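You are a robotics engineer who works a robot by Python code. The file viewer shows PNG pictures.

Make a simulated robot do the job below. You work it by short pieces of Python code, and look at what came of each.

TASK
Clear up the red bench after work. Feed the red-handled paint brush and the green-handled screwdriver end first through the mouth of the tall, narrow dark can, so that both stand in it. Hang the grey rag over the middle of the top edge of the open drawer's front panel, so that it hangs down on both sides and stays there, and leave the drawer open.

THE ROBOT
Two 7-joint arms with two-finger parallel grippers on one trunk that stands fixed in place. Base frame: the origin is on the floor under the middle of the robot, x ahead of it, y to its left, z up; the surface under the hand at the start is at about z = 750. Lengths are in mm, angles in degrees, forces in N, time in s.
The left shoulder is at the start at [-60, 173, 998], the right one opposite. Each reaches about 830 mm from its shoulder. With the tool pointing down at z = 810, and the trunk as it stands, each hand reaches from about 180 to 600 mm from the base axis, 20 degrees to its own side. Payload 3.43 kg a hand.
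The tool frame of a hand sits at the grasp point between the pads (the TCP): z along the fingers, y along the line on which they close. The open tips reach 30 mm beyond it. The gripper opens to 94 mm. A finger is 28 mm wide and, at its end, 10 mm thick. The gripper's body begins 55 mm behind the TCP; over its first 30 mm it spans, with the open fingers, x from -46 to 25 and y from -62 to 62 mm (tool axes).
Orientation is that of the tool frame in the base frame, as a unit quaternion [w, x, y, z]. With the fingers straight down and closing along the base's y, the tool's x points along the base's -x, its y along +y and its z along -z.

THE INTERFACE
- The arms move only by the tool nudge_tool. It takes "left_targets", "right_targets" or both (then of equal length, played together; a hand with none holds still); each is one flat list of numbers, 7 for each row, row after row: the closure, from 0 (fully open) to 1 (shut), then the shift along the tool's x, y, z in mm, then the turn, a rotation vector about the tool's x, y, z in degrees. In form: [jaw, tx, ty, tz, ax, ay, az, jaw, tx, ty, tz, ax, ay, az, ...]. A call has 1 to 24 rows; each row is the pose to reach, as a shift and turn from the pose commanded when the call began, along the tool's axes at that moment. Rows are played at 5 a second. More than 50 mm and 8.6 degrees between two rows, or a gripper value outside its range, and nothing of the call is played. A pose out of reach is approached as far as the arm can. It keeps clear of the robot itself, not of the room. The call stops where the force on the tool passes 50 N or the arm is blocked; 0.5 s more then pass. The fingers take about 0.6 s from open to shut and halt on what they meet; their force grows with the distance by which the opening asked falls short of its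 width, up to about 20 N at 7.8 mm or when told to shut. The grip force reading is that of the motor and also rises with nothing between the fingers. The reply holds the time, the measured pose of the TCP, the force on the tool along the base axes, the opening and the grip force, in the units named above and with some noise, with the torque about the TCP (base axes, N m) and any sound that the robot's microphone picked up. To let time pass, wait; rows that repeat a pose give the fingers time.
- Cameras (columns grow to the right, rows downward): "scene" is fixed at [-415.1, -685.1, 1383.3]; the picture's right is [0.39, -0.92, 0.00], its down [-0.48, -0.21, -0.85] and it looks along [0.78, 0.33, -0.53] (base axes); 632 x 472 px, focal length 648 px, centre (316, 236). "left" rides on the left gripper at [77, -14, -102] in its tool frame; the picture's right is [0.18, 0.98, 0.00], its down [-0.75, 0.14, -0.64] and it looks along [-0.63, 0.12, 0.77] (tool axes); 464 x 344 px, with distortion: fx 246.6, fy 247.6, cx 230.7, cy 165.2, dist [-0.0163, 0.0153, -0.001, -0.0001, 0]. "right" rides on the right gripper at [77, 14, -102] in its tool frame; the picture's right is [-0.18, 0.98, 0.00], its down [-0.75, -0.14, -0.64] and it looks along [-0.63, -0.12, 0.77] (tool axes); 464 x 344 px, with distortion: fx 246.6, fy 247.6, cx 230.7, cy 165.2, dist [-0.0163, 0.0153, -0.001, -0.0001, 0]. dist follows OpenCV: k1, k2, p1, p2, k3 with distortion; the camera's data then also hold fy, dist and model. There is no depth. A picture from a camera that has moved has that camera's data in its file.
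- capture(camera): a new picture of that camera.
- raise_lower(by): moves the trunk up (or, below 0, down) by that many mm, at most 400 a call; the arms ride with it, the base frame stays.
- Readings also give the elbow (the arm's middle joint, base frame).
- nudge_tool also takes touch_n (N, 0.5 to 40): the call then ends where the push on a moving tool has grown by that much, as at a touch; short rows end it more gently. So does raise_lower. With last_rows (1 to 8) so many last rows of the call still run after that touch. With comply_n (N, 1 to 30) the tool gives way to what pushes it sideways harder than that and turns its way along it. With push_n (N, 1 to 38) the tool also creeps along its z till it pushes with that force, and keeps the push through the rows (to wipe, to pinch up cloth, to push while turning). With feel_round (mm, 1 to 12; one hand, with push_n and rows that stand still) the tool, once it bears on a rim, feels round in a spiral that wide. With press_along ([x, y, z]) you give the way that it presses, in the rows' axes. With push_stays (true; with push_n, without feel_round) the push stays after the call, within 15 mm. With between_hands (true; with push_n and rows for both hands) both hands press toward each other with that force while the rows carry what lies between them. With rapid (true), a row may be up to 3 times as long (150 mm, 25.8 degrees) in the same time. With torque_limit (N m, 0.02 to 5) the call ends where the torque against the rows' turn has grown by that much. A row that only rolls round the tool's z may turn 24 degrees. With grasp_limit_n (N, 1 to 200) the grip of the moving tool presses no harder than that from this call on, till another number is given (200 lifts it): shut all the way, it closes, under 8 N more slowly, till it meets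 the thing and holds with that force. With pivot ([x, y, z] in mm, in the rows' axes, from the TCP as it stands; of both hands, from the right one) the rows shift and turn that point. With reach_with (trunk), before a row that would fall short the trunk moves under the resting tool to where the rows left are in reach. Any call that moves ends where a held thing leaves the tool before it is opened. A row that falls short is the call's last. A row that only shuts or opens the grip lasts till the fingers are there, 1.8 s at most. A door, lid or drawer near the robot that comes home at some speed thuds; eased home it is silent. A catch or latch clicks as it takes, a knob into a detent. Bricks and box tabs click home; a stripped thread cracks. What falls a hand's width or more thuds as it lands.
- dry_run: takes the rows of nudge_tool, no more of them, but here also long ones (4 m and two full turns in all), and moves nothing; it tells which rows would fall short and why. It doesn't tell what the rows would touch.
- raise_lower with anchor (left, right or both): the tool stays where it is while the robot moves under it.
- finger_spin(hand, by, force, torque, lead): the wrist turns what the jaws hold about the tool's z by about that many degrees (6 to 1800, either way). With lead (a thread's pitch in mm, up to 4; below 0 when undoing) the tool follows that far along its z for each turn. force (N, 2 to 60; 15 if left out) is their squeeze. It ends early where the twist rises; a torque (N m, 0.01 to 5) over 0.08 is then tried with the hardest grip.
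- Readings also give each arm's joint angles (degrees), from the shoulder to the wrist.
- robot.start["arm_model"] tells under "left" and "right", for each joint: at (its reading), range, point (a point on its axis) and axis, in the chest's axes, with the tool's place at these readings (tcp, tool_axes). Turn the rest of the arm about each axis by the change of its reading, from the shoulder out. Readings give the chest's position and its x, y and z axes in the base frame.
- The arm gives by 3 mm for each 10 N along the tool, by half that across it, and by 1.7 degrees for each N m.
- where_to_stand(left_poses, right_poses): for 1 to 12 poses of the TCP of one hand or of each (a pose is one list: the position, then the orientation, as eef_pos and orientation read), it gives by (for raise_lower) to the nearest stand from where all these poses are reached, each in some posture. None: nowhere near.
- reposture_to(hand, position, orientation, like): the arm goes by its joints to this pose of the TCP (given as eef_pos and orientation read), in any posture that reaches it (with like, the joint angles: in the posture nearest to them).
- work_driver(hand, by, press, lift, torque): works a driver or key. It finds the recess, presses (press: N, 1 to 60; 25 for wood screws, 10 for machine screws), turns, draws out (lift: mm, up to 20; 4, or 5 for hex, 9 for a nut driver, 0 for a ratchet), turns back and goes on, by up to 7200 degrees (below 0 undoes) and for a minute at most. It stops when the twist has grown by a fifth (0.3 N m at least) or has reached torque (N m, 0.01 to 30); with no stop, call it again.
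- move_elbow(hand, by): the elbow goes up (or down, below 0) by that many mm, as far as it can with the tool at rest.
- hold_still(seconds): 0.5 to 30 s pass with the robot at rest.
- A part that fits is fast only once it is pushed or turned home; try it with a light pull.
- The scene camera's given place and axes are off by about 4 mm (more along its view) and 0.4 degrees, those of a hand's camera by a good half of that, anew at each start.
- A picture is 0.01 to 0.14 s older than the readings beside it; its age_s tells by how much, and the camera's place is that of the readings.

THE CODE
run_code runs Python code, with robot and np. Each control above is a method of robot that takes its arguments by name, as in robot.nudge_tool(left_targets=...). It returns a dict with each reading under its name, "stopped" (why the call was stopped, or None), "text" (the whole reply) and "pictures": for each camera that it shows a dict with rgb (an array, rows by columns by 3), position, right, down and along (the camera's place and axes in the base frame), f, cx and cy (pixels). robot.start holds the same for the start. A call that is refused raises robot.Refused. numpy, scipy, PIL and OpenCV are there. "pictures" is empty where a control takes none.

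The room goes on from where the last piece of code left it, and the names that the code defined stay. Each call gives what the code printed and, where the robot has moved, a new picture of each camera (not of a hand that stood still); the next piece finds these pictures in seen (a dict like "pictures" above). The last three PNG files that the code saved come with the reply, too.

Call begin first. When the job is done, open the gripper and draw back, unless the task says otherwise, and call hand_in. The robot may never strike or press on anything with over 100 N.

Request:
begin()

```text
The code runs in /workdir/runs/start0.
time: 0.0
left_eef_pos: [295.9, -12.4, 1074.2]
left_orientation: [0.0, 0.0, 1.0, 0.0]
left_contact_force: [0.4, -0.7, 0.0]
left_moment: [0.02, 0.02, 0.0]
left_opening: 94.1
left_grasp_force: 0.0
left_joint angles: [-43.1, 17.1, -0.4, 89.3, -20.5, 81.6, 45.7]
left_elbow: [78.3, 194.2, 1290.5]
right_eef_pos: [277.1, -428.3, 1080.8]
right_orientation: [0.0, 0.0, 1.0, 0.0]
right_contact_force: [0.3, 0.0, 1.3]
right_moment: [-0.03, 0.03, 0.0]
right_opening: 94.2
right_grasp_force: 0.1
right_joint angles: [27.1, -1.5, 3.6, 83.1, -14.6, 82.4, -25.1]
right_elbow: [11.1, -294.0, 1291.0]
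trunk travel left (down, up): [-275.0, 60.0]
chest position: [-88.3, 0.7, 1003.7]
chest axes: [[0.9891, 0.0, -0.1472], [0.0, 1.0, 0.0], [0.1472, 0.0, 0.9891]]
at 0 s; pictures: scene, right, left
```

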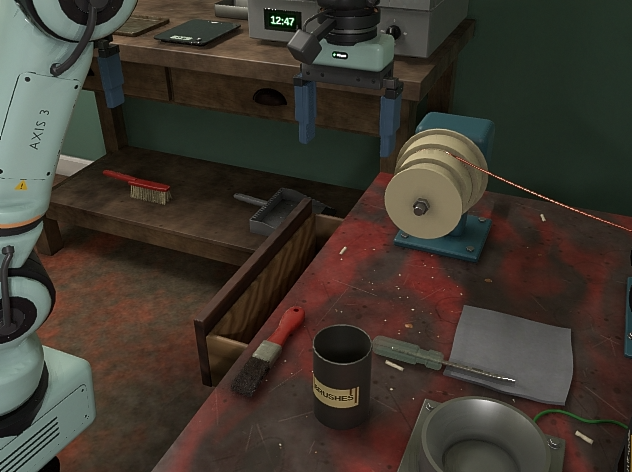

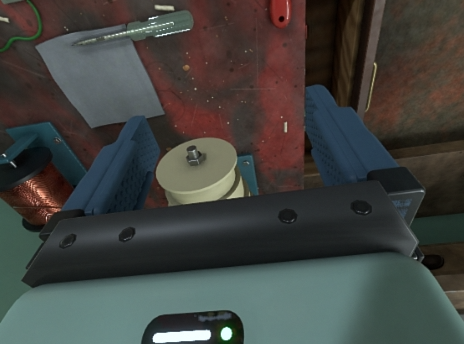

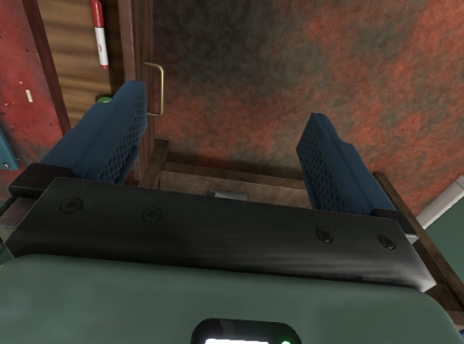

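```python
import numpy as np, cv2
from PIL import Image
s=robot.start
for k,v in s.items():
    if k=='pictures':
        for c,p in v.items():
            print(c,{kk:(vv if kk!='rgb' else vv.shape) for kk,vv in p.items()})
    else: print(k,v)
def save(p,name,scale=2,crop=None):
    im=p['rgb'] if isinstance(p,dict) else p
    im=np.asarray(im).astype(np.uint8)
    if crop: im=im[crop[1]:crop[3],crop[0]:crop[2]]
    im=cv2.resize(im,None,fx=scale,fy=scale,interpolation=cv2.INTER_CUBIC)
    Image.fromarray(im).save(name)
save(s['pictures']['scene'],'s.png',2)
save(s['pictures']['right'],'r.png',2.5)
save(s['pictures']['left'],'l.png',2.5)
```

```text
stopped None
text time: 0.0
left_eef_pos: [295.9, -12.4, 1074.2]
left_orientation: [0.0, 0.0, 1.0, 0.0]
left_contact_force: [0.4, -0.7, 0.0]
left_moment: [0.02, 0.02, 0.0]
left_opening: 94.1
left_grasp_force: 0.0
left_joint angles: [-43.1, 17.1, -0.4, 89.3, -20.5, 81.6, 45.7]
left_elbow: [78.3, 194.2, 1290.5]
right_eef_pos: [277.1, -428.3, 1080.8]
right_orientation: [0.0, 0.0, 1.0, 0.0]
right_contact_force: [0.3, 0.0, 1.3]
right_moment: [-0.03, 0.03, 0.0]
right_opening: 94.2
right_grasp_force: 0.1
right_joint angles: [27.1, -1.5, 3.6, 83.1, -14.6, 82.4, -25.1]
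right_elbow: [11.1, -294.0, 1291.0]
trunk travel left (down, up): [-275.0, 60.0]
chest position: [-88.3, 0.7, 1003.7]
chest axes: [[0.9891, 0.0, -0.1472], [0.0, 1.0, 0.0], [0.1472, 0.0, 0.9891]]
time 0.0
left_eef_pos [295.9, -12.4, 1074.2]
left_orientation [0.0, 0.0, 1.0, 0.0]
left_contact_force [0.4, -0.7, 0.0]
left_moment [0.02, 0.02, 0.0]
left_opening 94.1
left_grasp_force 0.0
left_joint angles [-43.1, 17.1, -0.4, 89.3, -20.5, 81.6, 45.7]
left_elbow [78.3, 194.2, 1290.5]
right_eef_pos [277.1, -428.3, 1080.8]
right_orientation [0.0, 0.0, 1.0, 0.0]
right_contact_force [0.3, 0.0, 1.3]
right_moment [-0.03, 0.03, 0.0]
right_opening 94.2
right_grasp_force 0.1
right_joint angles [27.1, -1.5, 3.6, 83.1, -14.6, 82.4, -25.1]
right_elbow [11.1, -294.0, 1291.0]
trunk travel left (down, up) [-275.0, 60.0]
chest position [-88.3, 0.7, 1003.7]
chest axes [[0.9891, 0.0, -0.1472], [0.0, 1.0, 0.0], [0.1472, 0.0, 0.9891]]
scene {'position': array([-415.1, -685.1, 1383.3]), 'right': array([ 0.3934, -0.9194,  0.    ]), 'down': array([-0.4838, -0.207 , -0.8503]), 'along': array([ 0.7818,  0.3345, -0.5262]), 'f': 648.4, 'cx': 316.0, 'cy': 236.0, 'age_s': 0.038, 'rgb': (472, 632, 3)}
right {'position': array([ 200.1, -415.3, 1182.1]), 'right': array([ 0.1852,  0.9827, -0.0012]), 'down': array([ 0.7534, -0.1412,  0.6422]), 'along': array([ 0.631 , -0.1198, -0.7665]), 'f': 246.6, 'cx': 230.7, 'cy': 165.2, 'fy': 247.6, 'dist': array([-0.0163,  0.0153, -0.001 , -0.0001,  0.    ]), 'model': 'radial', 'age_s': 0.028, 'rgb': (344, 464, 3)}
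left {'position': array([ 220.1,  -27.4, 1176.8]), 'right': array([-1.840e-01,  9.829e-01,  2.000e-04]), 'down': array([0.753 , 0.1408, 0.6428]), 'along': array([ 0.6317,  0.1184, -0.7661]), 'f': 246.6, 'cx': 230.7, 'cy': 165.2, 'fy': 247.6, 'dist': array([-0.0163,  0.0153, -0.001 , -0.0001,  0.    ]), 'model': 'radial', 'age_s': 0.028, 'rgb': (344, 464, 3)}
arm_model {'left': {'at': [-43.13, 17.14, -0.43, 89.3, -20.53, 81.59, 45.7], 'range': [[-129.0, 129.0], [-84.0, 118.0], [-147.0, 147.0], [2.0, 147.0], [-164.0, 164.0], [-115.0, 115.0], [-172.0, 172.0]], 'point': [[30.0, 119.2, -148.5], [30.0, 173.4, 0.0], [50.8, 186.8, 93.5], [124.3, 192.9, 309.7], [198.8, 130.7, 340.0], [341.4, -12.6, 331.3], [351.7, -12.6, 262.1]], 'axis': [[0.0, 0.3429, 0.9394], [0.6837, 0.6855, -0.2502], [-0.2151, -0.1384, -0.9668], [0.6785, 0.6909, -0.2498], [-0.705, 0.7079, 0.0429], [0.7078, 0.6986, 0.1052], [-0.1471, 0.0001, 0.9891]], 'slides': [False, False, False, False, False, False, False], 'tcp': [371.6, -12.6, 128.5], 'tool_axes': [[-0.9891, -0.0001, -0.1471], [-0.0001, 1.0, -0.0001], [0.1471, -0.0001, -0.9891]]}, 'right': {'at': [27.13, -1.46, 3.61, 83.1, -14.64, 82.38, -25.11], 'range': [[-129.0, 129.0], [-84.0, 118.0], [-147.0, 147.0], [2.0, 147.0], [-164.0, 164.0], [-115.0, 115.0], [-172.0, 172.0]], 'point': [[30.0, -119.2, -148.5], [30.0, -173.4, 0.0], [27.8, -205.5, 91.2], [55.2, -294.0, 300.0], [136.9, -344.2, 333.9], [320.5, -429.3, 334.1], [330.8, -429.3, 264.9]], 'axis': [[0.0, 0.3429, -0.9394], [0.456, 0.836, 0.3052], [-0.0227, -0.3319, 0.9431], [0.3991, 0.8619, 0.3129], [0.9073, -0.4206, 0.0013], [0.4197, 0.9055, 0.0627], [0.1476, 0.0, -0.9891]], 'slides': [False, False, False, False, False, False, False], 'tcp': [350.8, -429.3, 131.4], 'tool_axes': [[-0.9891, 0.0, -0.1476],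 [0.0, 1.0, 0.0], [0.1476, 0.0, -0.9891]]}}
at 0 s; pictures: s.png, r.png, l.png
```

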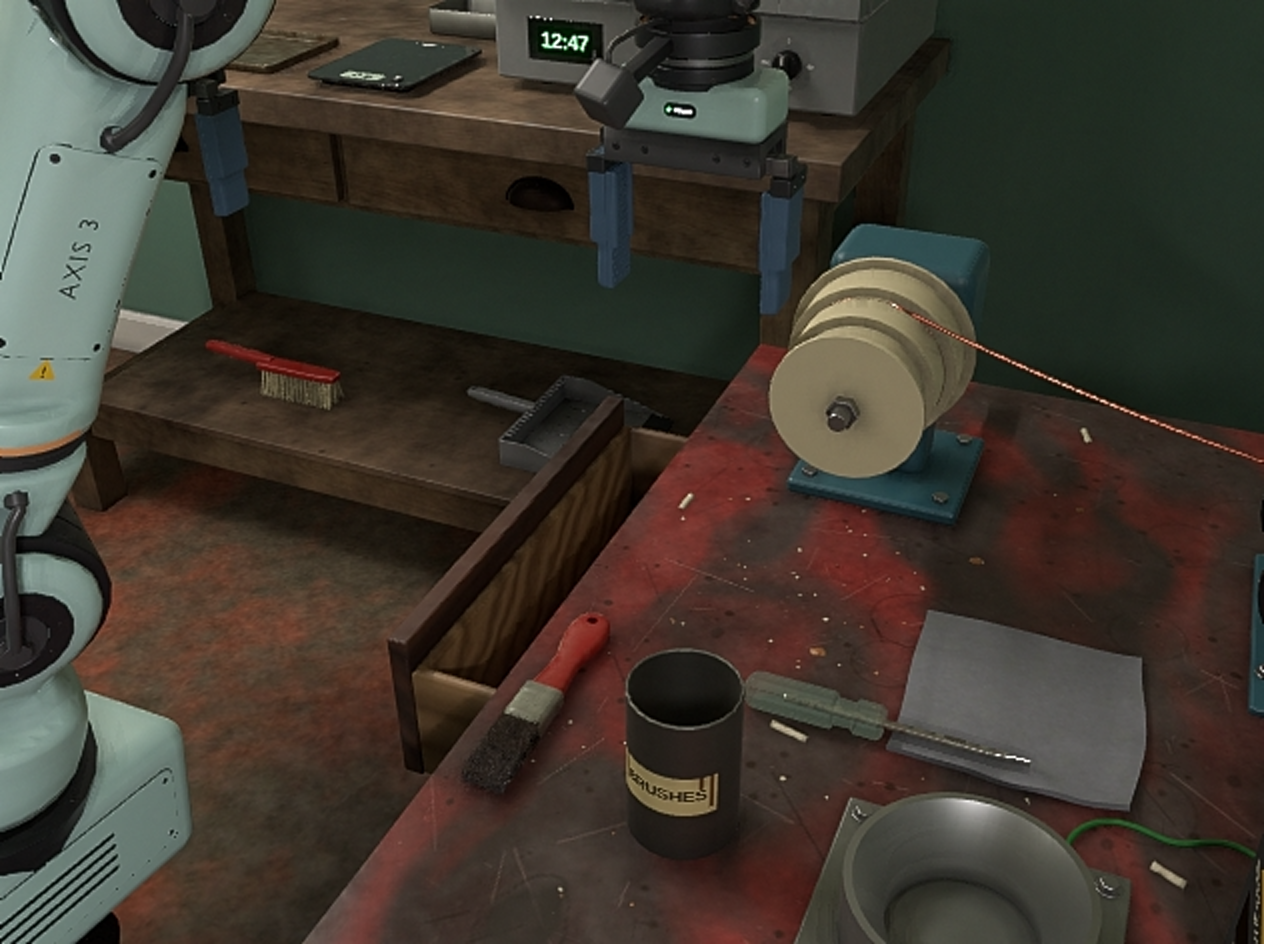

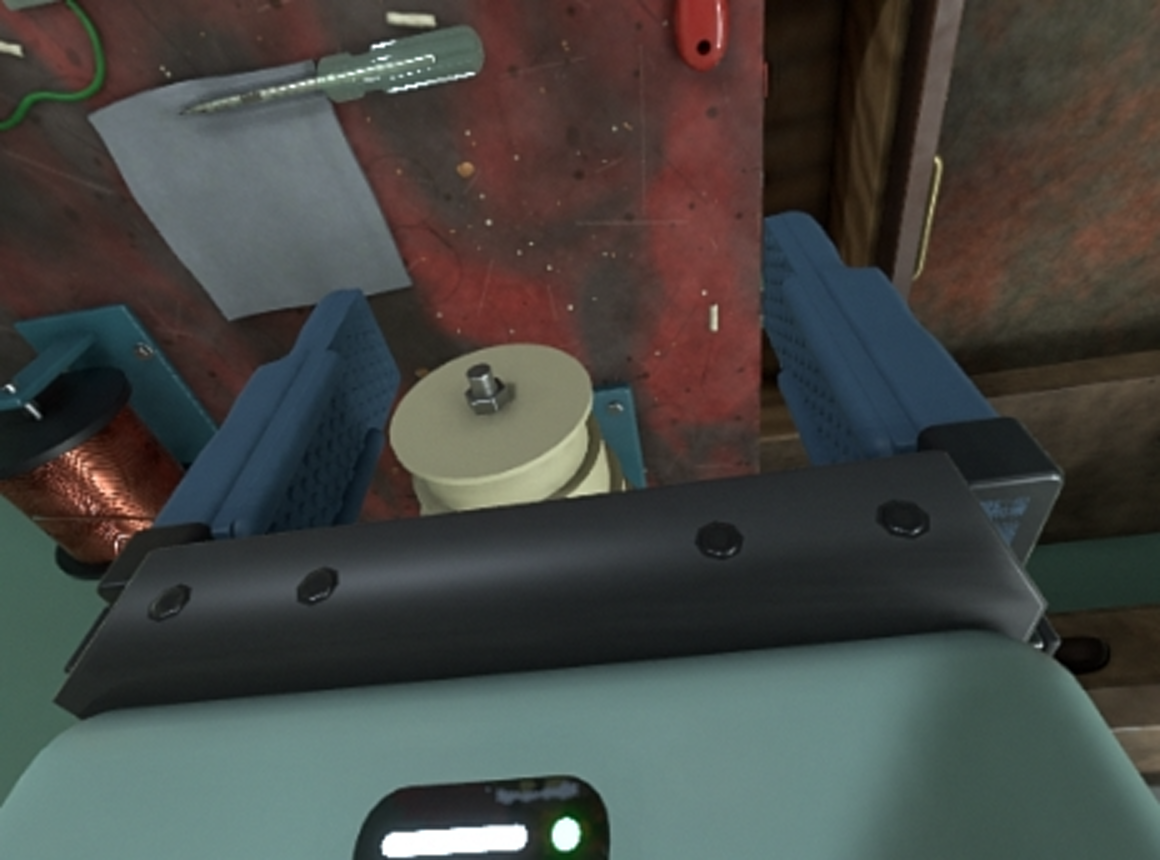

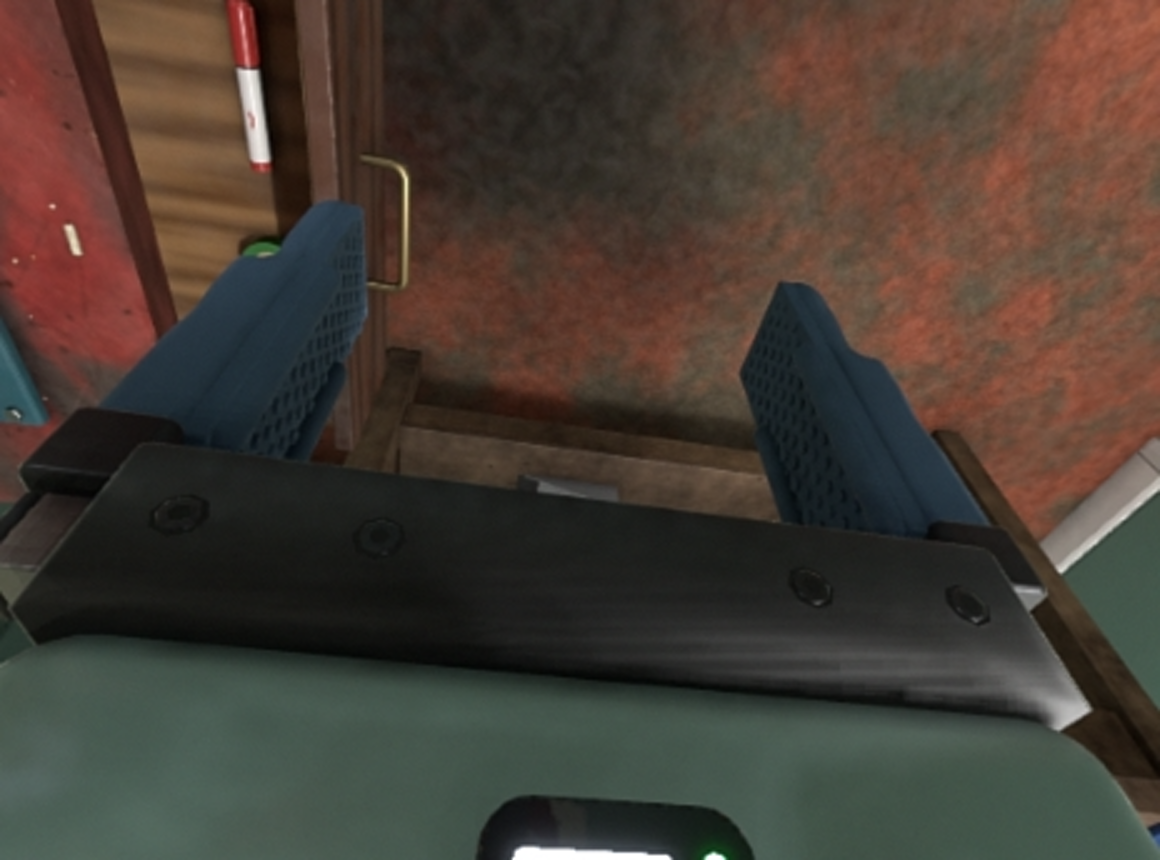

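```python
from scipy.spatial.transform import Rotation as Rot
def ray(p,u,v):
    f=p['f']; fy=p.get('fy',f)
    if 'dist' in p and p['dist'] is not None:
        K=np.array([[f,0,p['cx']],[0,fy,p['cy']],[0,0,1]])
        x,y=cv2.undistortPoints(np.array([[[u,v]]],float),K,np.array(p['dist'],float))[0,0]
    else:
        x=(u-p['cx'])/f; y=(v-p['cy'])/fy
    d=np.array(p['along'])+x*np.array(p['right'])+y*np.array(p['down'])
    return np.array(p['position'],float),d/np.linalg.norm(d)
def onz(p,u,v,z=750):
    o,d=ray(p,u,v); return o+d*(z-o[2])/d[2]
def proj(p,X):
    X=np.atleast_2d(np.array(X,float))-np.array(p['position'])
    c=np.stack([X@np.array(p['right']),X@np.array(p['down']),X@np.array(p['along'])],1)
    f=p['f']; fy=p.get('fy',f)
    K=np.array([[f,0,p['cx']],[0,fy,p['cy']],[0,0,1]])
    dist=np.array(p['dist'],float) if 'dist' in p else np.zeros(5)
    return cv2.projectPoints(c,np.zeros(3),np.zeros(3),K,dist)[0][:,0]
def tri(*obs):
    A=np.zeros((3,3));b=np.zeros(3);rs=[]
    for p,u,v in obs:
        o,d=ray(p,u,v); M=np.eye(3)-np.outer(d,d); A+=M;b+=M@o; rs.append((o,M))
    X=np.linalg.solve(A,b)
    return X,[round(float(np.linalg.norm(M@(X-o))),1) for o,M in rs]
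np.set_printoptions(precision=1,suppress=True)
S0=s['pictures']['scene'];R0=s['pictures']['right'];L0=s['pictures']['left']
print('hole',tri((S0,296,310.5),(R0,281.3,18.6)))
print('rag c1',tri((S0,464,305.5),(R0,164.5,114.5)))
print('rag c2',tri((S0,570.5,329),(R0,91.6,128)))
print('rag c3',tri((S0,565,404.5),(R0,35.6,47)))
print('rag c4',tri((S0,444.5,374),(R0,124.5,24)))
print('sd tip',tri((S0,515,381),(R0,72,45)))
print('sd end',tri((S0,373,344),(R0,193,19)))
print('bit',tri((S0,343,250.5),(R0,285.6,127),(L0,29,96)))
for n,(u,v) in dict(bristle=(242,390),handle=(297,308),canb=(341,420),edge1=(152,472),edge2=(380,173),corner=(632,218)).items(): print(n,onz(S0,u,v))
for z in (850,860,870,880): print(z,onz(S0,342.5,344,z))
for z in (700,720,740): print(z,onz(S0,198,321,z),onz(S0,308,198,z))
```

```text
hole (array([ 278.2, -356.3,  777.7]), [0.4, 0.4])
rag c1 (array([ 398.8, -581.4,  768.1]), [2.6, 2.6])
rag c2 (array([ 402.3, -735.3,  767.3]), [4.7, 4.7])
rag c3 (array([ 250.4, -742.8,  764.1]), [3.1, 3.1])
rag c4 (array([ 245.7, -588.6,  763.9]), [2.3, 2.3])
sd tip (array([ 256.7, -677.7,  774.5]), [3.2, 3.2])
sd end (array([ 256.8, -483.4,  772.5]), [1.5, 1.5])
bit (array([ 475.4, -353.5,  759.3]), [6.1, 4.1, 4.3])
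bristle [ 125.9 -345.7  750. ]
handle [ 316.1 -339.7  750. ]
canb [ 129.2 -486.8  750. ]
edge1 [ -31.5 -312.5  750. ]
edge2 [ 823.6 -308.4  750. ]
corner [ 828.5 -821.   750. ]
850 [ 157.7 -475.5  850. ]
860 [ 147.  -479.5  860. ]
870 [ 136.2 -483.4  870. ]
880 [ 125.5 -487.3  880. ]
700 [ 278.  -176.4  700. ] [ 740.  -171.6  700. ]
720 [ 257.7 -191.3  720. ] [ 706.2 -186.7  720. ]
740 [ 237.4 -206.2  740. ] [ 672.4 -201.7  740. ]
at 0 s; pictures: none, as the robot has not moved
```

```python
from scipy.spatial.transform import Slerp
ST={'last':robot.start}
JAW={'left':0.0,'right':0.0}
def q2R(q): return Rot.from_quat([q[1],q[2],q[3],q[0]])
def R2q(R):
    x,y,z,w=R.as_quat(); return [w,x,y,z]
def upd(r):
    if r and 'right_eef_pos' in r: ST['last']=r
    return r
def pose(h='right'):
    r=ST['last']; return np.array(r[h+'_eef_pos'],float),q2R(r[h+'_orientation'])
def mkR(z,y=None,x=None):
    z=np.array(z,float);z/=np.linalg.norm(z)
    if y is not None:
        y=np.array(y,float);y-=z*(y@z);y/=np.linalg.norm(y);x=np.cross(y,z)
    else:
        x=np.array(x,float);x-=z*(x@z);x/=np.linalg.norm(x);y=np.cross(z,x)
    return Rot.from_matrix(np.stack([x,y,z],1))
DOWN=mkR([0,0,-1],y=[0,1,0])
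def yawR(a): return Rot.from_euler('z',a,degrees=True)
def path(p0,R0_,p1,R1,step=30,astep=6):
    n=int(max(1,np.ceil(np.linalg.norm(p1-p0)/step),np.ceil(np.degrees((R0_.inv()*R1).magnitude())/astep)))
    sl=Slerp([0,1],Rot.concatenate([R0_,R1]))
    return [(p0+(p1-p0)*(i/n),sl(i/n)) for i in range(1,n+1)]
def rows(h,ps,jaw,base=None):
    p0,R0_=base or pose(h); out=[]
    for i,(p,R) in enumerate(ps):
        j=jaw[i] if hasattr(jaw,'__len__') else jaw
        out+= [float(j)]+list(map(float,R0_.inv().apply(p-p0)))+list(map(float,np.degrees((R0_.inv()*R).as_rotvec())))
    return out
def brief(r,h='right'):
    p,R=np.array(r[h+'_eef_pos']),q2R(r[h+'_orientation']); M=R.as_matrix()
    print(f"t={r['time']} {h} p={p} x={np.round(M[:,0],3).tolist()} z={np.round(M[:,2],3).tolist()} F={r[h+'_contact_force']} M={r[h+'_moment']} open={r[h+'_opening']} grip={r[h+'_grasp_force']} q={r[h+'_joint angles']} elbow={r[h+'_elbow']} stop={r['stopped']}")
    for l in r['text'].split('\n'):
        if not any(l.startswith(k) for k in ('time','left_','right_','trunk travel','chest')): print('  >',l)
CMD={'left':None,'right':None}
def base_of(h):
    m=pose(h); c=CMD[h]
    if c is not None and np.linalg.norm(c[0]-m[0])<3 and np.degrees((c[1].inv()*m[1]).magnitude())<1.5: return c
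    return m
def move(p=None,R=None,h='right',jaw=None,step=30,astep=6,quiet=False,hold=0,**kw):
    p0,R0_=pose(h)
    p=p0 if p is None else np.array(p,float); R=R0_ if R is None else R
    if jaw is not None: JAW[h]=jaw
    ps=path(p0,R0_,p,R,step,astep)+[(p,R)]*hold
    r=None
    while ps:
        ch,ps=ps[:24],ps[24:]
        r=upd(robot.nudge_tool(**{h+'_targets':rows(h,ch,JAW[h])},**kw))
        if r['stopped']: break
        if np.linalg.norm(pose(h)[0]-ch[-1][0])>15: print('fell short'); break
    if not quiet or r['stopped']: brief(r,h)
    return r
def dry(wps,h='right',n=None):
    r=robot.dry_run(**{h+'_targets':rows(h,[(np.array(p,float),R) for p,R in wps],JAW[h])})
    print(r['text']); return r
def cap(c):
    r=robot.capture(camera=c); return r['pictures'][c]
dry([([130,-480,1060],DOWN)])
r=move([130,-480,1060],DOWN)
R1=cap('right'); save(R1,'r.png',2.5)
```

```text
every row is in reach
t=1.9 right p=[ 129.7 -481.5 1059.8] x=[-1.0, 0.0, -0.002] z=[0.002, 0.0, -1.0] F=[-0.1, -0.3, 0.8] M=[0.04, -0.02, -0.04] open=94.2 grip=0.1 q=[34.4, -16.4, -12.6, 101.0, -10.9, 74.5, -47.6] elbow=[-64.7, -258.8, 1310.6] stop=None
  > right joints allow a turn about the tool's z of: [250.0, -170.0]
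at 2 s; pictures: scene, right, r.png
```

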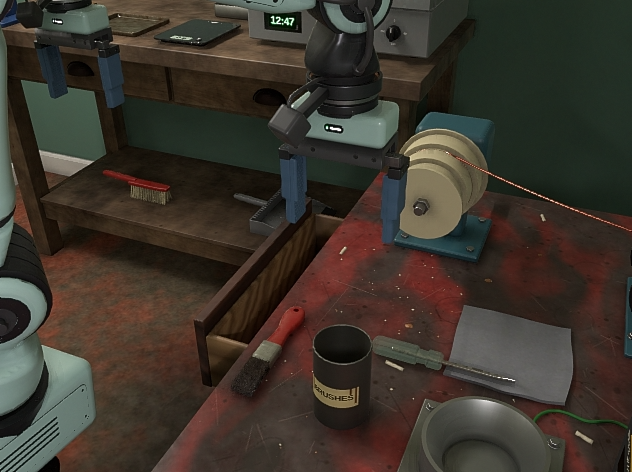

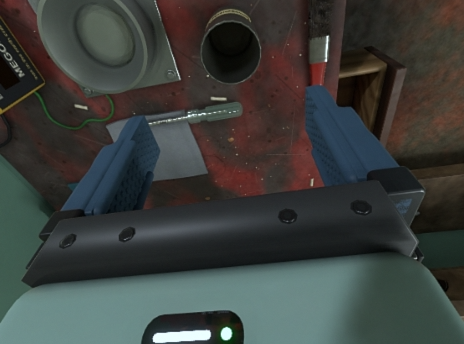

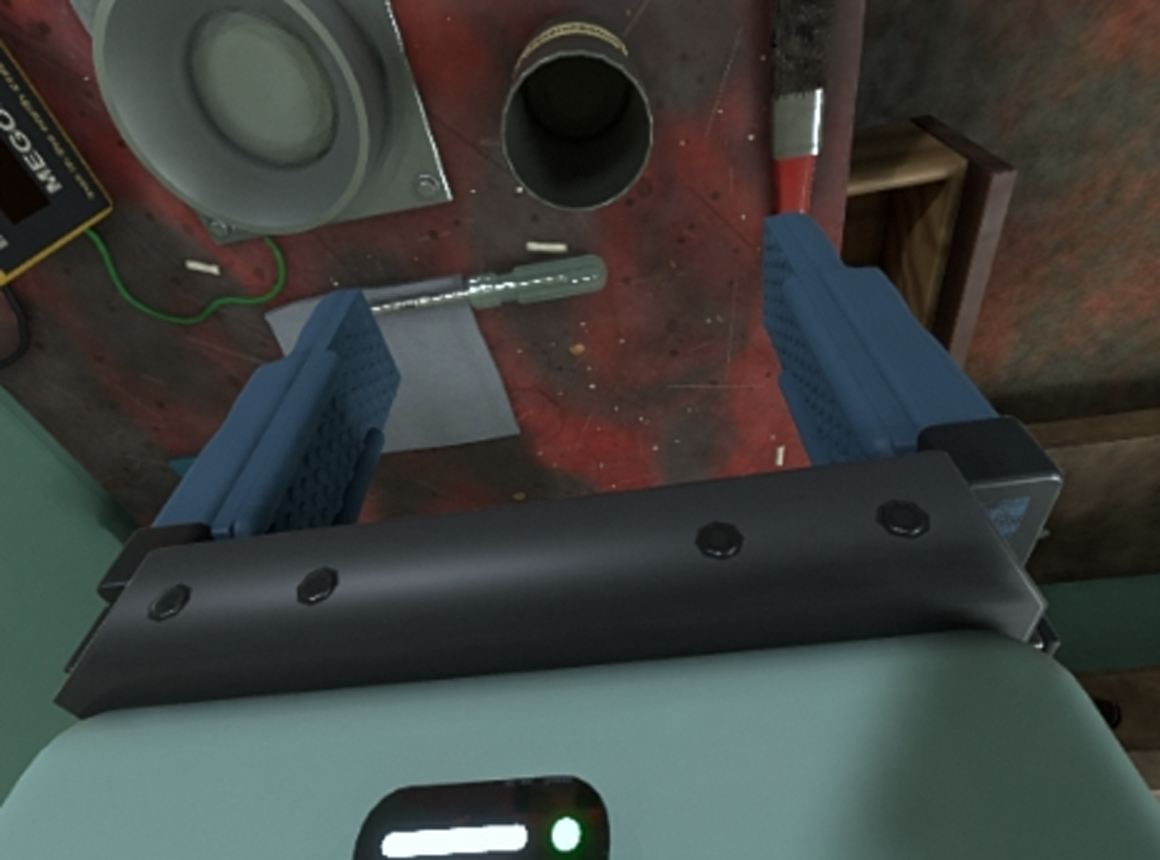

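```python
def tilt(yaw,pitch):
    # fingers down, yawed about z; pitch>0: fingers lean toward tool +x (camera side)
    return yawR(yaw)*DOWN*Rot.from_euler('y',pitch,degrees=True)
print(tilt(0,20).as_matrix())
dry([([190,-400,980],tilt(0,20))])
r=move([190,-400,980],tilt(0,20))
R2=cap('right'); save(R2,'r2.png',2.5)
r=move([170,-360,940],tilt(0,15))
R3=cap('right'); save(R3,'r3.png',2.5)
```

```text
[[-0.9  0.  -0.3]
 [ 0.   1.   0. ]
 [ 0.3  0.  -0.9]]
every row is in reach
t=3.4 right p=[ 190.1 -398.9  980.8] x=[-0.94, 0.002, 0.341] z=[-0.341, 0.0, -0.94] F=[0.0, 0.7, -1.5] M=[-0.04, 0.0, 0.0] open=94.2 grip=0.0 q=[29.4, -2.2, 3.9, 106.5, -23.2, 78.8, -18.2] elbow=[6.0, -296.2, 1291.6] stop=None
  > right joints allow a turn about the tool's z of: [190.0, -150.0]
t=4.4 right p=[ 168.2 -360.3  939.2] x=[-0.965, 0.0, 0.264] z=[-0.264, -0.002, -0.965] F=[0.8, -0.1, 0.2] M=[-0.02, 0.03, 0.02] open=94.2 grip=0.1 q=[28.5, -6.8, 4.3, 121.4, -22.7, 65.2, -13.3] elbow=[-14.3, -280.7, 1300.9] stop=None
  > right joints allow a turn about the tool's z of: [190.0, -160.0]
at 4 s; pictures: scene, right, r2.png, r3.png
```

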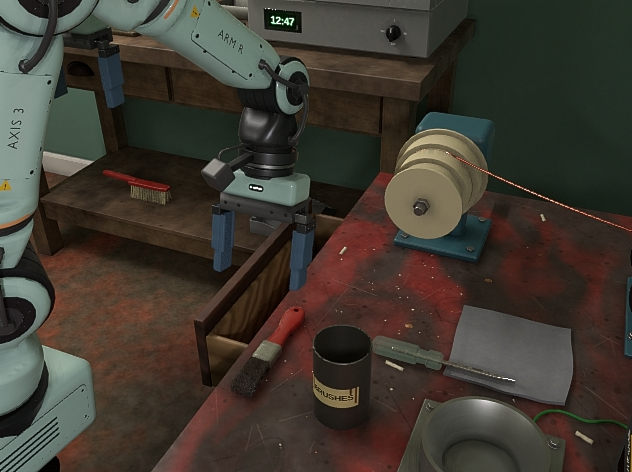

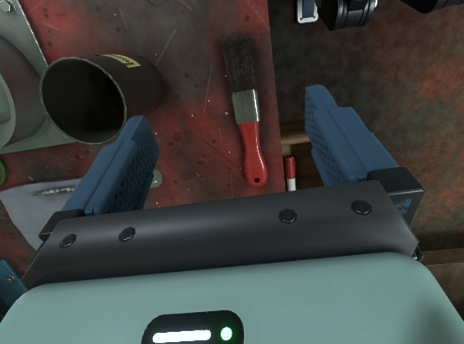

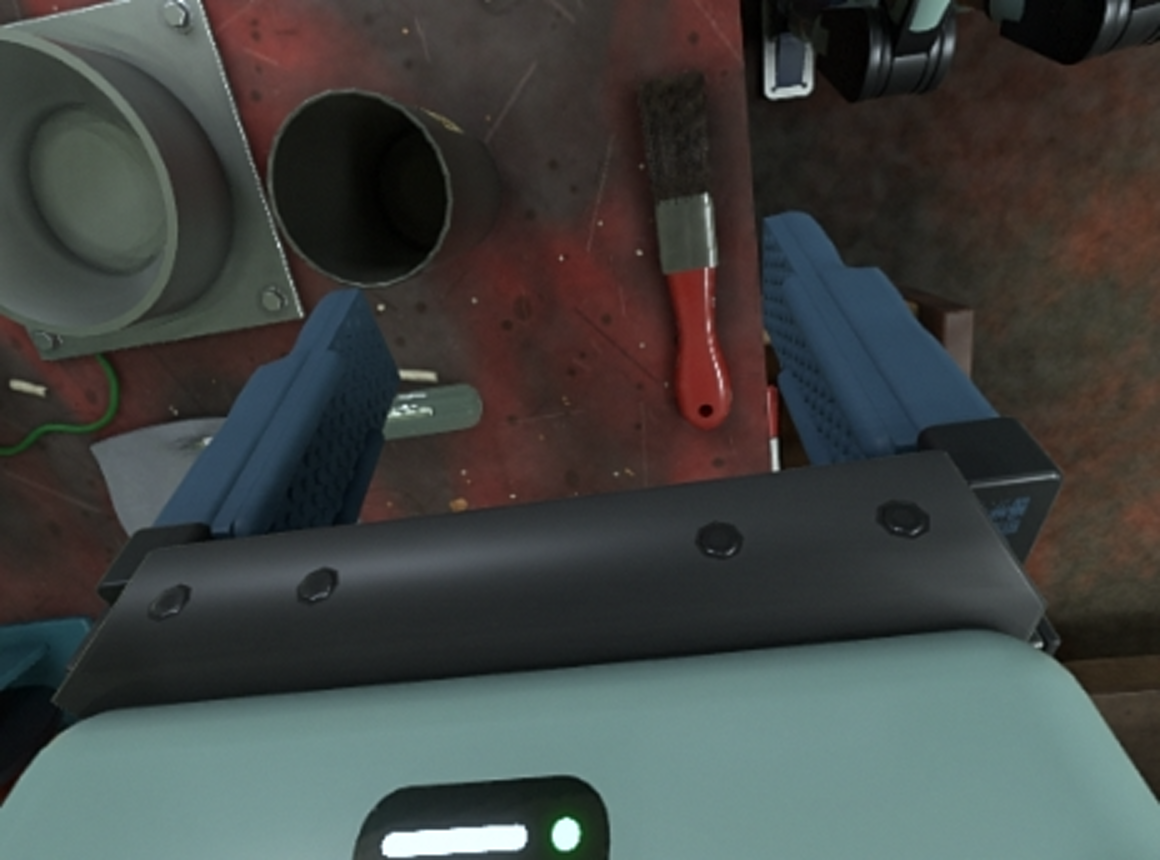

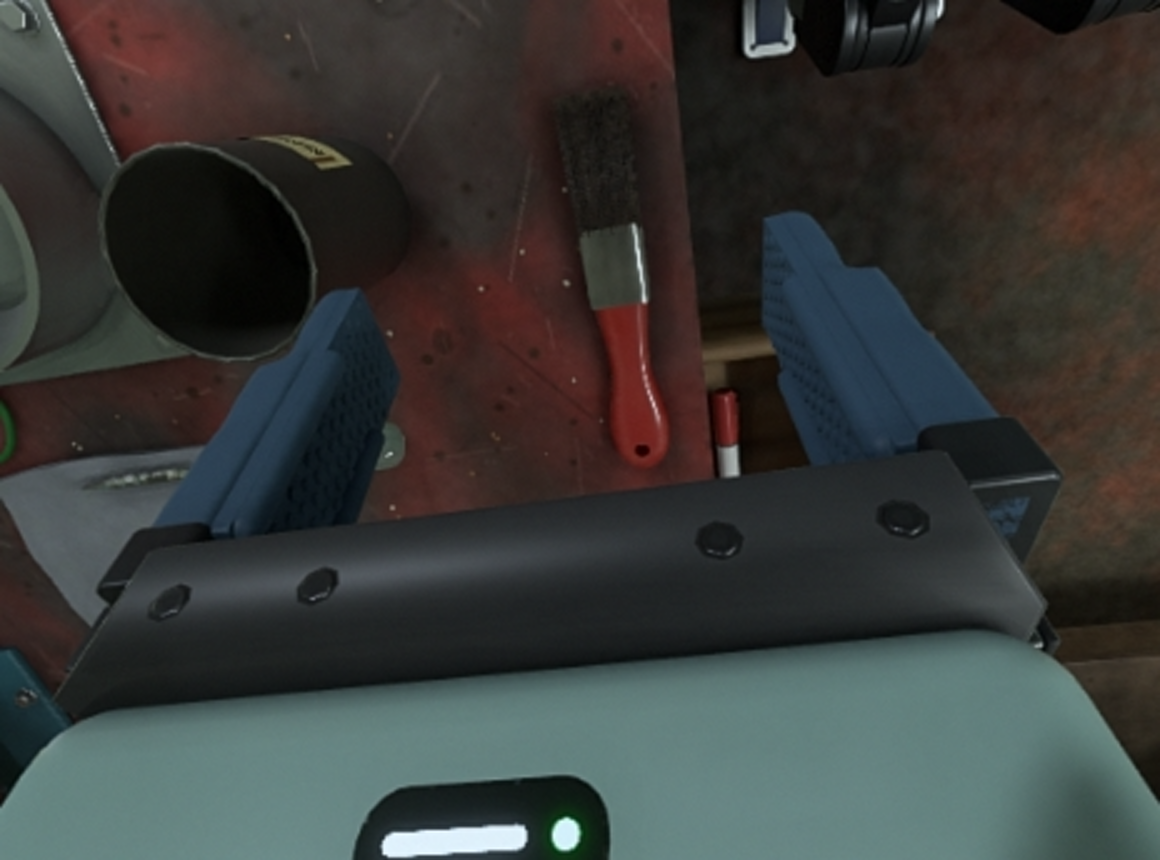

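```python
def P(p,u,v,sc=2.5,off=(0,0)): return (p,(u+.5)/sc-.5+off[0],(v+.5)/sc-.5+off[1])
print('hole',tri(P(R0,703,46),P(R2,706,410),P(R3,641,450)))
print('hole+S',tri(P(R0,703,46),P(R2,706,410),P(R3,641,450),P(S0,592,621,2)))
print('speck a',tri(P(R1,684,143),P(R2,562,258),P(R3,484,289)))
print('speck b',tri(P(R2,639,252),P(R3,566,283)))
print('orange',tri(P(R0,465,170),P(R1,577,349),P(R2,458,505)))
print('orange+S',tri(P(R0,465,170),P(R1,577,349),P(R2,458,505),P(S0,817,651,2)))
print('bit',tri(P(R0,714,318),P(R1,780,456),P(L0,72,240)))
for n,a,b in [('fer_bl',(664,274),(591,309)),('fer_br',(717,266),(648,302)),('fer_tl',(657,203),(581,233)),('fer_tr',(711,194),(640,224)),('tipL',(641,82),(559,98)),('tipR',(703,73),(632,88)),('end',(708,430),(643,467))]:
    print(n,tri(P(R2,*a),P(R3,*b)),onz(*P(R2,*a),z=772),onz(*P(R3,*b),z=772))
from scipy.optimize import least_squares
rim={0:(R1,[(577,54),(652,130),(580,209),(502,132),(523,78),(630,76),(632,186),(525,187)]),
     1:(R2,[(352,90),(270,185),(362,286),(450,195),(296,113),(420,122),(425,262),(296,252)]),
     2:(R3,[(178,144),(102,220),(235,360),(315,275),(260,175),(140,310),(125,162)]),
     3:(S0,[(626,688),(744,690),(685,650),(685,729)])}
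def res(x):
    o=[]
    for k,(p,pts) in rim.items():
        for u,v in pts:
            X=onz(*P(p,u,v,2 if k==3 else 2.5),z=x[2]); o.append(np.hypot(X[0]-x[0],X[1]-x[1])-x[3])
    return o
f=least_squares(res,[140,-485,870,35]);print(f.x,np.array(res(f.x)))
```

```text
hole (array([ 279.5, -355.1,  766.4]), [0.6, 1.2, 0.7])
hole+S (array([ 275.7, -356. ,  777.9]), [2.2, 1.4, 2.3, 1.6])
speck a (array([ 183.6, -421.9,  753.3]), [0.5, 0.5, 0.2])
speck b (array([ 186.2, -379.5,  760.2]), [0.1, 0.1])
orange (array([ 327.2, -518.5,  750.1]), [0.2, 0.1, 0.2])
orange+S (array([ 322. , -515.7,  763.7]), [1.3, 3.3, 2.7, 3.9])
bit (array([ 477. , -355.4,  751.3]), [0.6, 0.6, 0.2])
fer_bl (array([ 198.1, -368.6,  772. ]), [0.4, 0.4]) [ 198.4 -368.3  772. ] [ 197.7 -368.8  772. ]
fer_br (array([ 197.9, -341.6,  776.6]), [0.4, 0.4]) [ 198.8 -340.7  772. ] [ 198.9 -341.8  772. ]
fer_tl (array([ 162.7, -367.3,  771.1]), [0.1, 0.1]) [ 162.8 -367.3  772. ] [ 162.5 -367.4  772. ]
fer_tr (array([ 163. , -340.6,  774. ]), [0.2, 0.2]) [ 163.1 -340.2  772. ] [ 163.1 -340.6  772. ]
tipL (array([ 106.9, -367.3,  766.8]), [0.2, 0.2]) [ 107.4 -367.7  772. ] [ 107.3 -366.8  772. ]
tipR (array([ 108.1, -336.5,  761.4]), [0.7, 0.7]) [ 108.9 -338.4  772. ] [ 109.1 -336.5  772. ]
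end (array([ 290. , -355.2,  767.9]), [1.3, 1.3]) [ 289.2 -354.6  772. ] [ 286.7 -356.   772. ]
[ 137.4 -480.7  866.3   34.1] [-0.  -1.9 -1.4  2.1  1.5 -1.  -1.6  0.7  0.4 -0.8 -0.4  0.6 -0.7  1.
 -0.4  0.1  0.5 -1.4 -1.2  1.1  1.1 -3.   0.1 -0.7  2.9  3.9 -1.4]
at 4 s; pictures: none, as the robot has not moved
```

```python
rim2={k:v for k,v in rim.items() if k<3}
def res2(x):
    o=[]
    for k,(p,pts) in rim2.items():
        for u,v in pts:
            X=onz(*P(p,u,v),z=x[2]); o.append(np.hypot(X[0]-x[0],X[1]-x[1])-x[3])
    return o
f=least_squares(res2,[140,-485,870,35]);print(f.x,np.array(res2(f.x)))
AM=robot.start['arm_model']
def fk(q,h='right',r=None):
    r=r or ST['last']; m=AM[h]
    T=np.eye(4); pts=[]
    for i in range(7):
        a=np.array(m['axis'][i]);a=a/np.linalg.norm(a);pt=np.array(m['point'][i])
        pts.append(T[:3,:3]@pt+T[:3,3])
        Ri=Rot.from_rotvec(a*np.radians(q[i]-m['at'][i])).as_matrix()
        Ti=np.eye(4);Ti[:3,:3]=Ri;Ti[:3,3]=pt-Ri@pt;T=T@Ti
    C=np.array(r['chest axes']).T;c=np.array(r['chest position'])
    p=C@(T[:3,:3]@np.array(m['tcp'])+T[:3,3])+c
    R=C@T[:3,:3]@np.array(m['tool_axes']).T
    return p,Rot.from_matrix(R),[C@x+c for x in pts]
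print(fk(ST['last']['right_joint angles'])[0],pose()[0],ST['last']['chest position'])
def ik(p,R,q0,h='right',w=0.02):
    lo,hi=np.array(AM[h]['range']).T
    q0=np.clip(q0,lo+1,hi-1)
    def e(q):
        a,b,_=fk(q,h); return np.r_[a-p,np.degrees((b*R.inv()).as_rotvec())*3,w*(q-q0),0.3*np.maximum(0,np.maximum(q-(hi-15),(lo+15)-q))]
    f=least_squares(e,q0,bounds=(lo,hi)); return f.x,np.linalg.norm(e(f.x)[:6])
qn=np.array(ST['last']['right_joint angles'])
for pit in (90,70):
  for yaw in (-120,-90,-60,-30,0,30,60,90,120,150,180):
    R=tilt(yaw,pit); q,e=ik(np.array([137,-481,890.]),R,qn); q2,e2=ik(np.array([137,-481,1010.]),R,q)
    print(pit,yaw,R.as_matrix()[:,2],q,round(e,1),'elb',fk(q)[2][3],'|',q2,round(e2,1))
```

```text
[ 137.3 -482.3  861.6   34.6] [-1.2 -0.3 -0.1  0.6 -0.4 -0.8  0.4  0.4  0.7 -0.2 -0.2  0.5 -0.2  1.1
 -0.5  0.6  0.1  0.1 -0.1  0.  -0.2 -0.9  0.6]
[ 169.8 -359.8  940.8] [ 168.2 -360.3  939.2] [-88.2, 0.6, 1003.7]
90 -120 [ 0.5  0.9 -0. ] [106.5  49.9  47.5  84.7  29.3 101.4  40.9] 0.1 elb [ -94.1 -480.8 1094.4] | [119.   39.3  63.3  88.3  35.3 105.9  52.3] 0.1
90 -90 [-0.  1. -0.] [102.3  65.9  73.7  72.1   0.1 115.   60.6] 18.1 elb [ -86.8 -495.4 1016. ] | [107.3  74.1 106.9  76.4   0.  115.   93.1] 20.4
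90 -60 [-0.5  0.9 -0. ] [ 61.7  38.5   7.   77.2   0.  115.    7.9] 65.6 elb [  74.2 -438.6 1129.4] | [ 94.4  94.3 127.3  84.    0.  115.  124.7] 92.8
90 -30 [-0.9  0.5 -0. ] [ 10.2  68.4 -76.2  73.2  -0.1 115.  -57. ] 28.3 elb [ 241.2 -293.  1029.4] | [   5.7   80.4 -112.2   77.6   -0.   115.   -93.6] 32.2
90 0 [-1.  0. -0.] [  2.3  62.  -63.2  81.3 -20.6 102.3 -48.4] 0.1 elb [ 245.8 -260.5 1069.1] | [ -9.8  65.5 -92.3  85.  -17.  100.9 -72.4] 0.0
90 30 [-0.9 -0.5 -0. ] [ 11.8  40.2 -22.7 103.6 -60.2 100.2 -18.8] 0.0 elb [ 192.5 -307.2 1154.4] | [-14.4  29.4 -51.  107.1 -59.4 100.4 -35. ] 0.0
90 60 [-0.5 -0.9 -0. ] [ 15.   33.6 -11.5 126.5 -87.   98.4  -3.8] 0.0 elb [ 169.1 -315.2 1181.2] | [ -7.9  13.2 -30.1 130.4 -87.2 100.6 -22. ] 0.0
90 90 [-0. -1. -0.] [  12.7   32.9  -19.1  146.6 -117.8  100.2   11.8] 0.4 elb [ 167.2 -312.1 1185.9] | [   7.8    3.4  -14.4  147.  -114.4   97.4  -18.2] 16.3
90 120 [ 0.5 -0.9 -0. ] [  -3.7   73.   -59.7  147.  -134.2  100.6   58. ] 40.1 elb [ 263.  -208.8 1021. ] | [ -67.6   30.4 -116.5  147.  -149.5   49.7    4.2] 78.2
90 150 [ 0.9 -0.5 -0. ] [  12.   118.   -92.4  147.  -129.   115.   115.6] 9.3 elb [ 184.7 -209.8  787.9] | [  39.9  118.  -132.7  147.  -127.3  115.   152.5] 28.3
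90 180 [ 1. -0. -0.] [ 84.9  28.5  -4.5 130.   92.1 100.    1.6] 0.0 elb [ -17.4 -437.4 1182.3] | [ 86.3   5.5  -6.1 134.   91.5  99.9  20.8] 0.1
70 -120 [ 0.5  0.8 -0.3] [ 79.5  30.    3.3  90.6  40.7 100.3  23.3] 0.0 elb [   4.8 -439.4 1172.7] | [114.8  22.5  49.2  89.1  34.2 103.7  43.8] 0.1
70 -90 [-0.   0.9 -0.3] [ 92.6  44.1  45.1  73.8   5.2 109.7  37.1] 0.4 elb [ -27.4 -474.7 1113.5] | [110.9  47.8  85.5  75.3   0.1 115.   63.9] 10.2
70 -60 [-0.5  0.8 -0.3] [ 56.3  37.2  -0.2  71.9   0.  115.    3.8] 16.3 elb [  86.7 -428.  1136.9] | [ 61.9  18.8   8.3  80.    0.  115.    7.5] 54.8
70 -30 [-0.8  0.5 -0.3] [ 19.   48.1 -50.   71.8  -3.7 112.6 -33.9] 0.5 elb [ 193.3 -343.1 1112.2] | [ -0.4  51.4 -88.5  76.3  -0.  115.  -59.2] 20.0
70 0 [-0.9  0.  -0.3] [ 19.8  35.9 -24.   87.6 -34.7 100.6 -26. ] 0.0 elb [ 166. -337. 1166.] | [-12.8  40.3 -75.3  86.  -22.2 101.4 -54.3] 0.0
70 30 [-0.8 -0.5 -0.3] [ 22.5  26.9  -6.9 108.2 -60.7  92.3 -19.5] 0.0 elb [ 135.9 -333.5 1203.1] | [  1.3  12.8 -26.1 106.7 -59.2 100.8 -34.1] 0.0
70 60 [-0.5 -0.8 -0.3] [ 21.4  19.7  -2.9 130.1 -86.1  84.2 -13.4] 0.0 elb [ 109.  -323.1 1232.8] | [ 18.3   0.2   0.2 128.5 -81.3  91.3 -33.9] 0.0
70 90 [-0.  -0.9 -0.3] [  28.    14.4   -0.3  147.  -117.3   81.    -8.5] 10.4 elb [  80.7 -327.5 1248. ] | [  24.5  -14.     2.9  147.  -106.3   72.1  -36.4] 2.8
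70 120 [ 0.5 -0.8 -0.3] [  64.6    4.8   19.7  147.  -154.3   57.   -16.9] 64.0 elb [  19.3 -328.4 1273. ] | [  46.   -29.6   -0.7  147.  -143.4   23.7  -35.7] 39.6
70 150 [ 0.8 -0.5 -0.3] [ -28.1  -84.   -79.8  147.  -156.2   22.7 -114.2] 20.1 elb [-325.2 -356.8 1014. ] | [ -15.3  -68.5  -51.9  147.  -122.2   19.8 -117.2] 11.3
70 180 [ 0.9 -0.  -0.3] [ 71.8  15.1 -18.2 133.5  90.5  82.4  12.2] 0.1 elb [   3.1 -383.9 1237.6] | [ 73.2  -6.9 -17.4 131.8  81.4  79.8  35.3] 0.0
at 4 s; pictures: none, as the robot has not moved
```

```python
r=move([174,-354.5,850],DOWN,jaw=0.4,hold=1)
R4=cap('right'); save(R4,'r4.png',2.5)
S4=cap('scene'); save(S4,'s4.png',4,(180,230,400,450))
print(proj(R4,[[198,-368.5,772],[198,-341.5,772],[163,-367.3,772],[163,-340.5,772],[279.5,-355,766]])*2.5+0.75)
```

```text
t=5.6 right p=[ 174.8 -354.1  850. ] x=[-1.0, 0.002, -0.002] z=[0.002, -0.0, -1.0] F=[-0.3, 0.4, -0.3] M=[0.02, -0.03, -0.01] open=55.6 grip=0.1 q=[31.0, -2.6, -0.8, 135.5, -23.9, 31.2, -14.4] elbow=[3.8, -293.8, 1291.2] stop=None
  > right joints allow a turn about the tool's z of: [190.0, -150.0]
[[549.8 304.9]
 [630.7 291.4]
 [528.5 201.5]
 [618.4 184.6]
 [623.1 460.8]]
at 6 s; pictures: scene, right, r4.png, s4.png
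```

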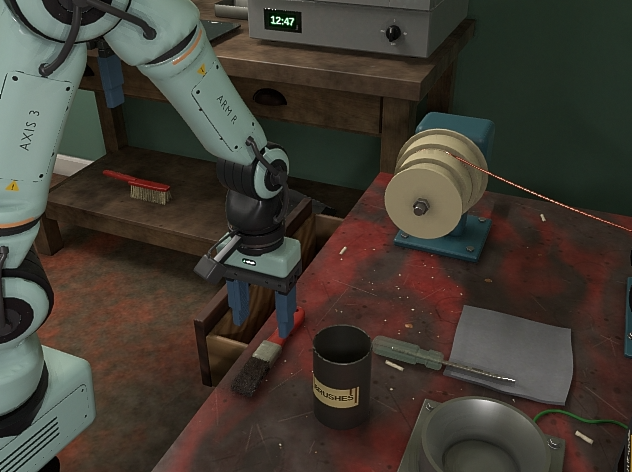

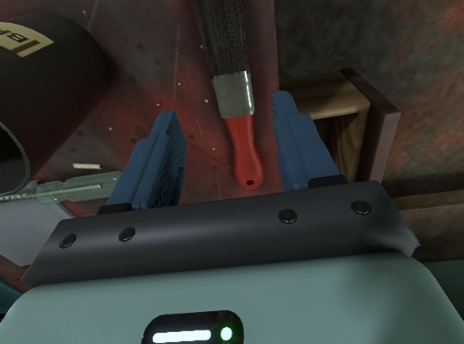

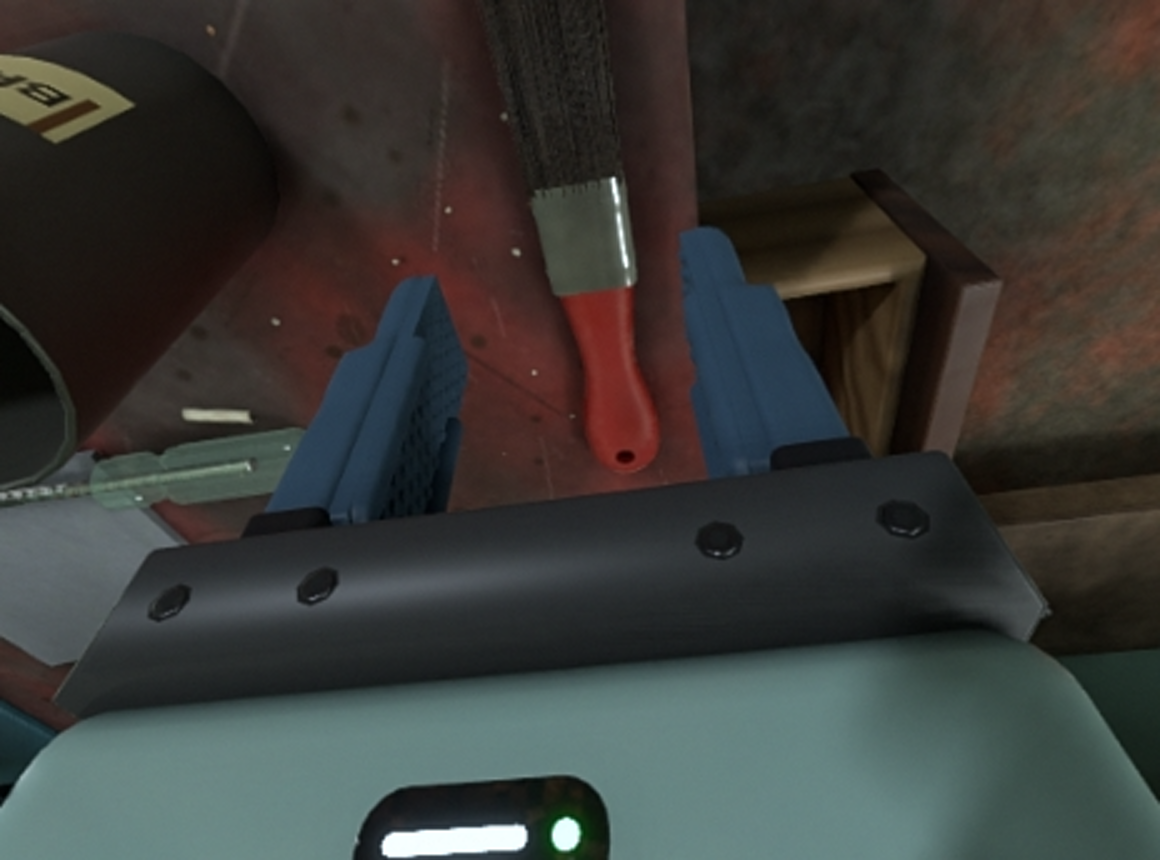

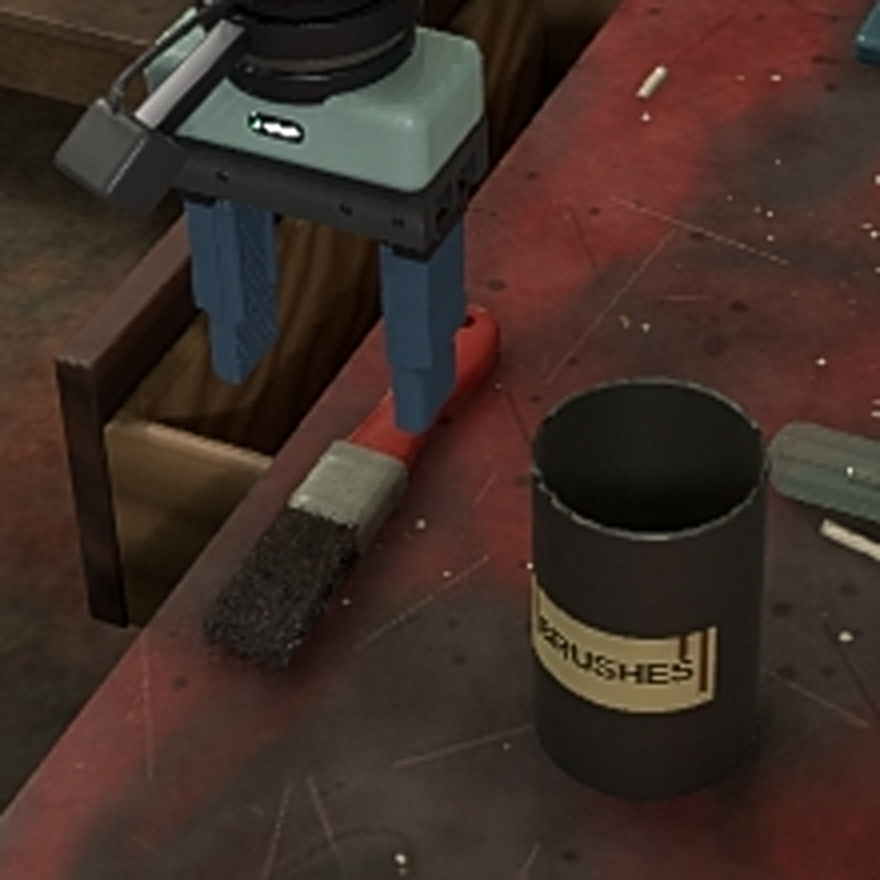

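```python
for n,a,b,c in [('fer_bl',(664,274),(591,309),(555,295)),('fer_br',(717,266),(648,302),(635,286)),('fer_tl',(657,203),(581,233),(532,195)),('fer_tr',(711,194),(640,224),(622,177)),('hole',(706,410),(641,450),(625,457)),('sa',(562,258),(484,289),(396,261)),('sb',(639,252),(566,283),(516,252))]:
    print(n,tri(P(R2,*a),P(R3,*b),P(R4,*c)))
r=move([175,-354,800],DOWN)
r=move([175,-354,772],DOWN,step=3,touch_n=3)
```

```text
fer_bl (array([ 199.9, -368.2,  762.8]), [0.5, 1.3, 0.9])
fer_br (array([ 199.9, -340.5,  766.3]), [0.6, 1.3, 0.7])
fer_tl (array([ 163.1, -367.1,  766.8]), [0.2, 0.6, 0.5])
fer_tr (array([ 163.6, -339.6,  765.5]), [0.4, 1.0, 0.6])
hole (array([ 280.3, -354.6,  763.7]), [0.9, 1.4, 0.6])
sa (array([ 183.9, -422.5,  748.6]), [0.5, 0.8, 0.3])
sb (array([ 187.7, -379.6,  750.5]), [0.5, 1.1, 0.6])
t=6.5 right p=[ 175.7 -353.6  799.3] x=[-1.0, 0.0, -0.002] z=[0.002, 0.0, -1.0] F=[-0.8, -0.5, -0.2] M=[0.02, -0.01, 0.03] open=55.6 grip=0.1 q=[31.4, 6.4, -2.6, 136.4, -31.7, 21.5, -7.4] elbow=[41.6, -317.5, 1270.5] stop=None
  > right joints allow a turn about the tool's z of: [270.0, -170.0]
t=8.9 right p=[ 175.6 -354.4  779.8] x=[-1.0, 0.0, -0.002] z=[0.002, 0.0, -1.0] F=[-0.3, -1.1, 0.5] M=[0.03, -0.02, -0.01] open=55.9 grip=0.1 q=[30.7, 10.0, -4.5, 136.5, -35.6, 17.9, -3.9] elbow=[55.2, -325.9, 1259.3] stop=stopped in row 10 (right hand): the force on the tool changed by as much as was asked; the commanded pose now lies on the row's line, as far along as the tool got
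  > right joints allow a turn about the tool's z of: [280.0, -180.0]
  > stopped in row 10 (right hand): the force on the tool changed by as much as was asked; the commanded pose now lies on the row's line, as far along as the tool got
at 9 s; pictures: scene, right
```

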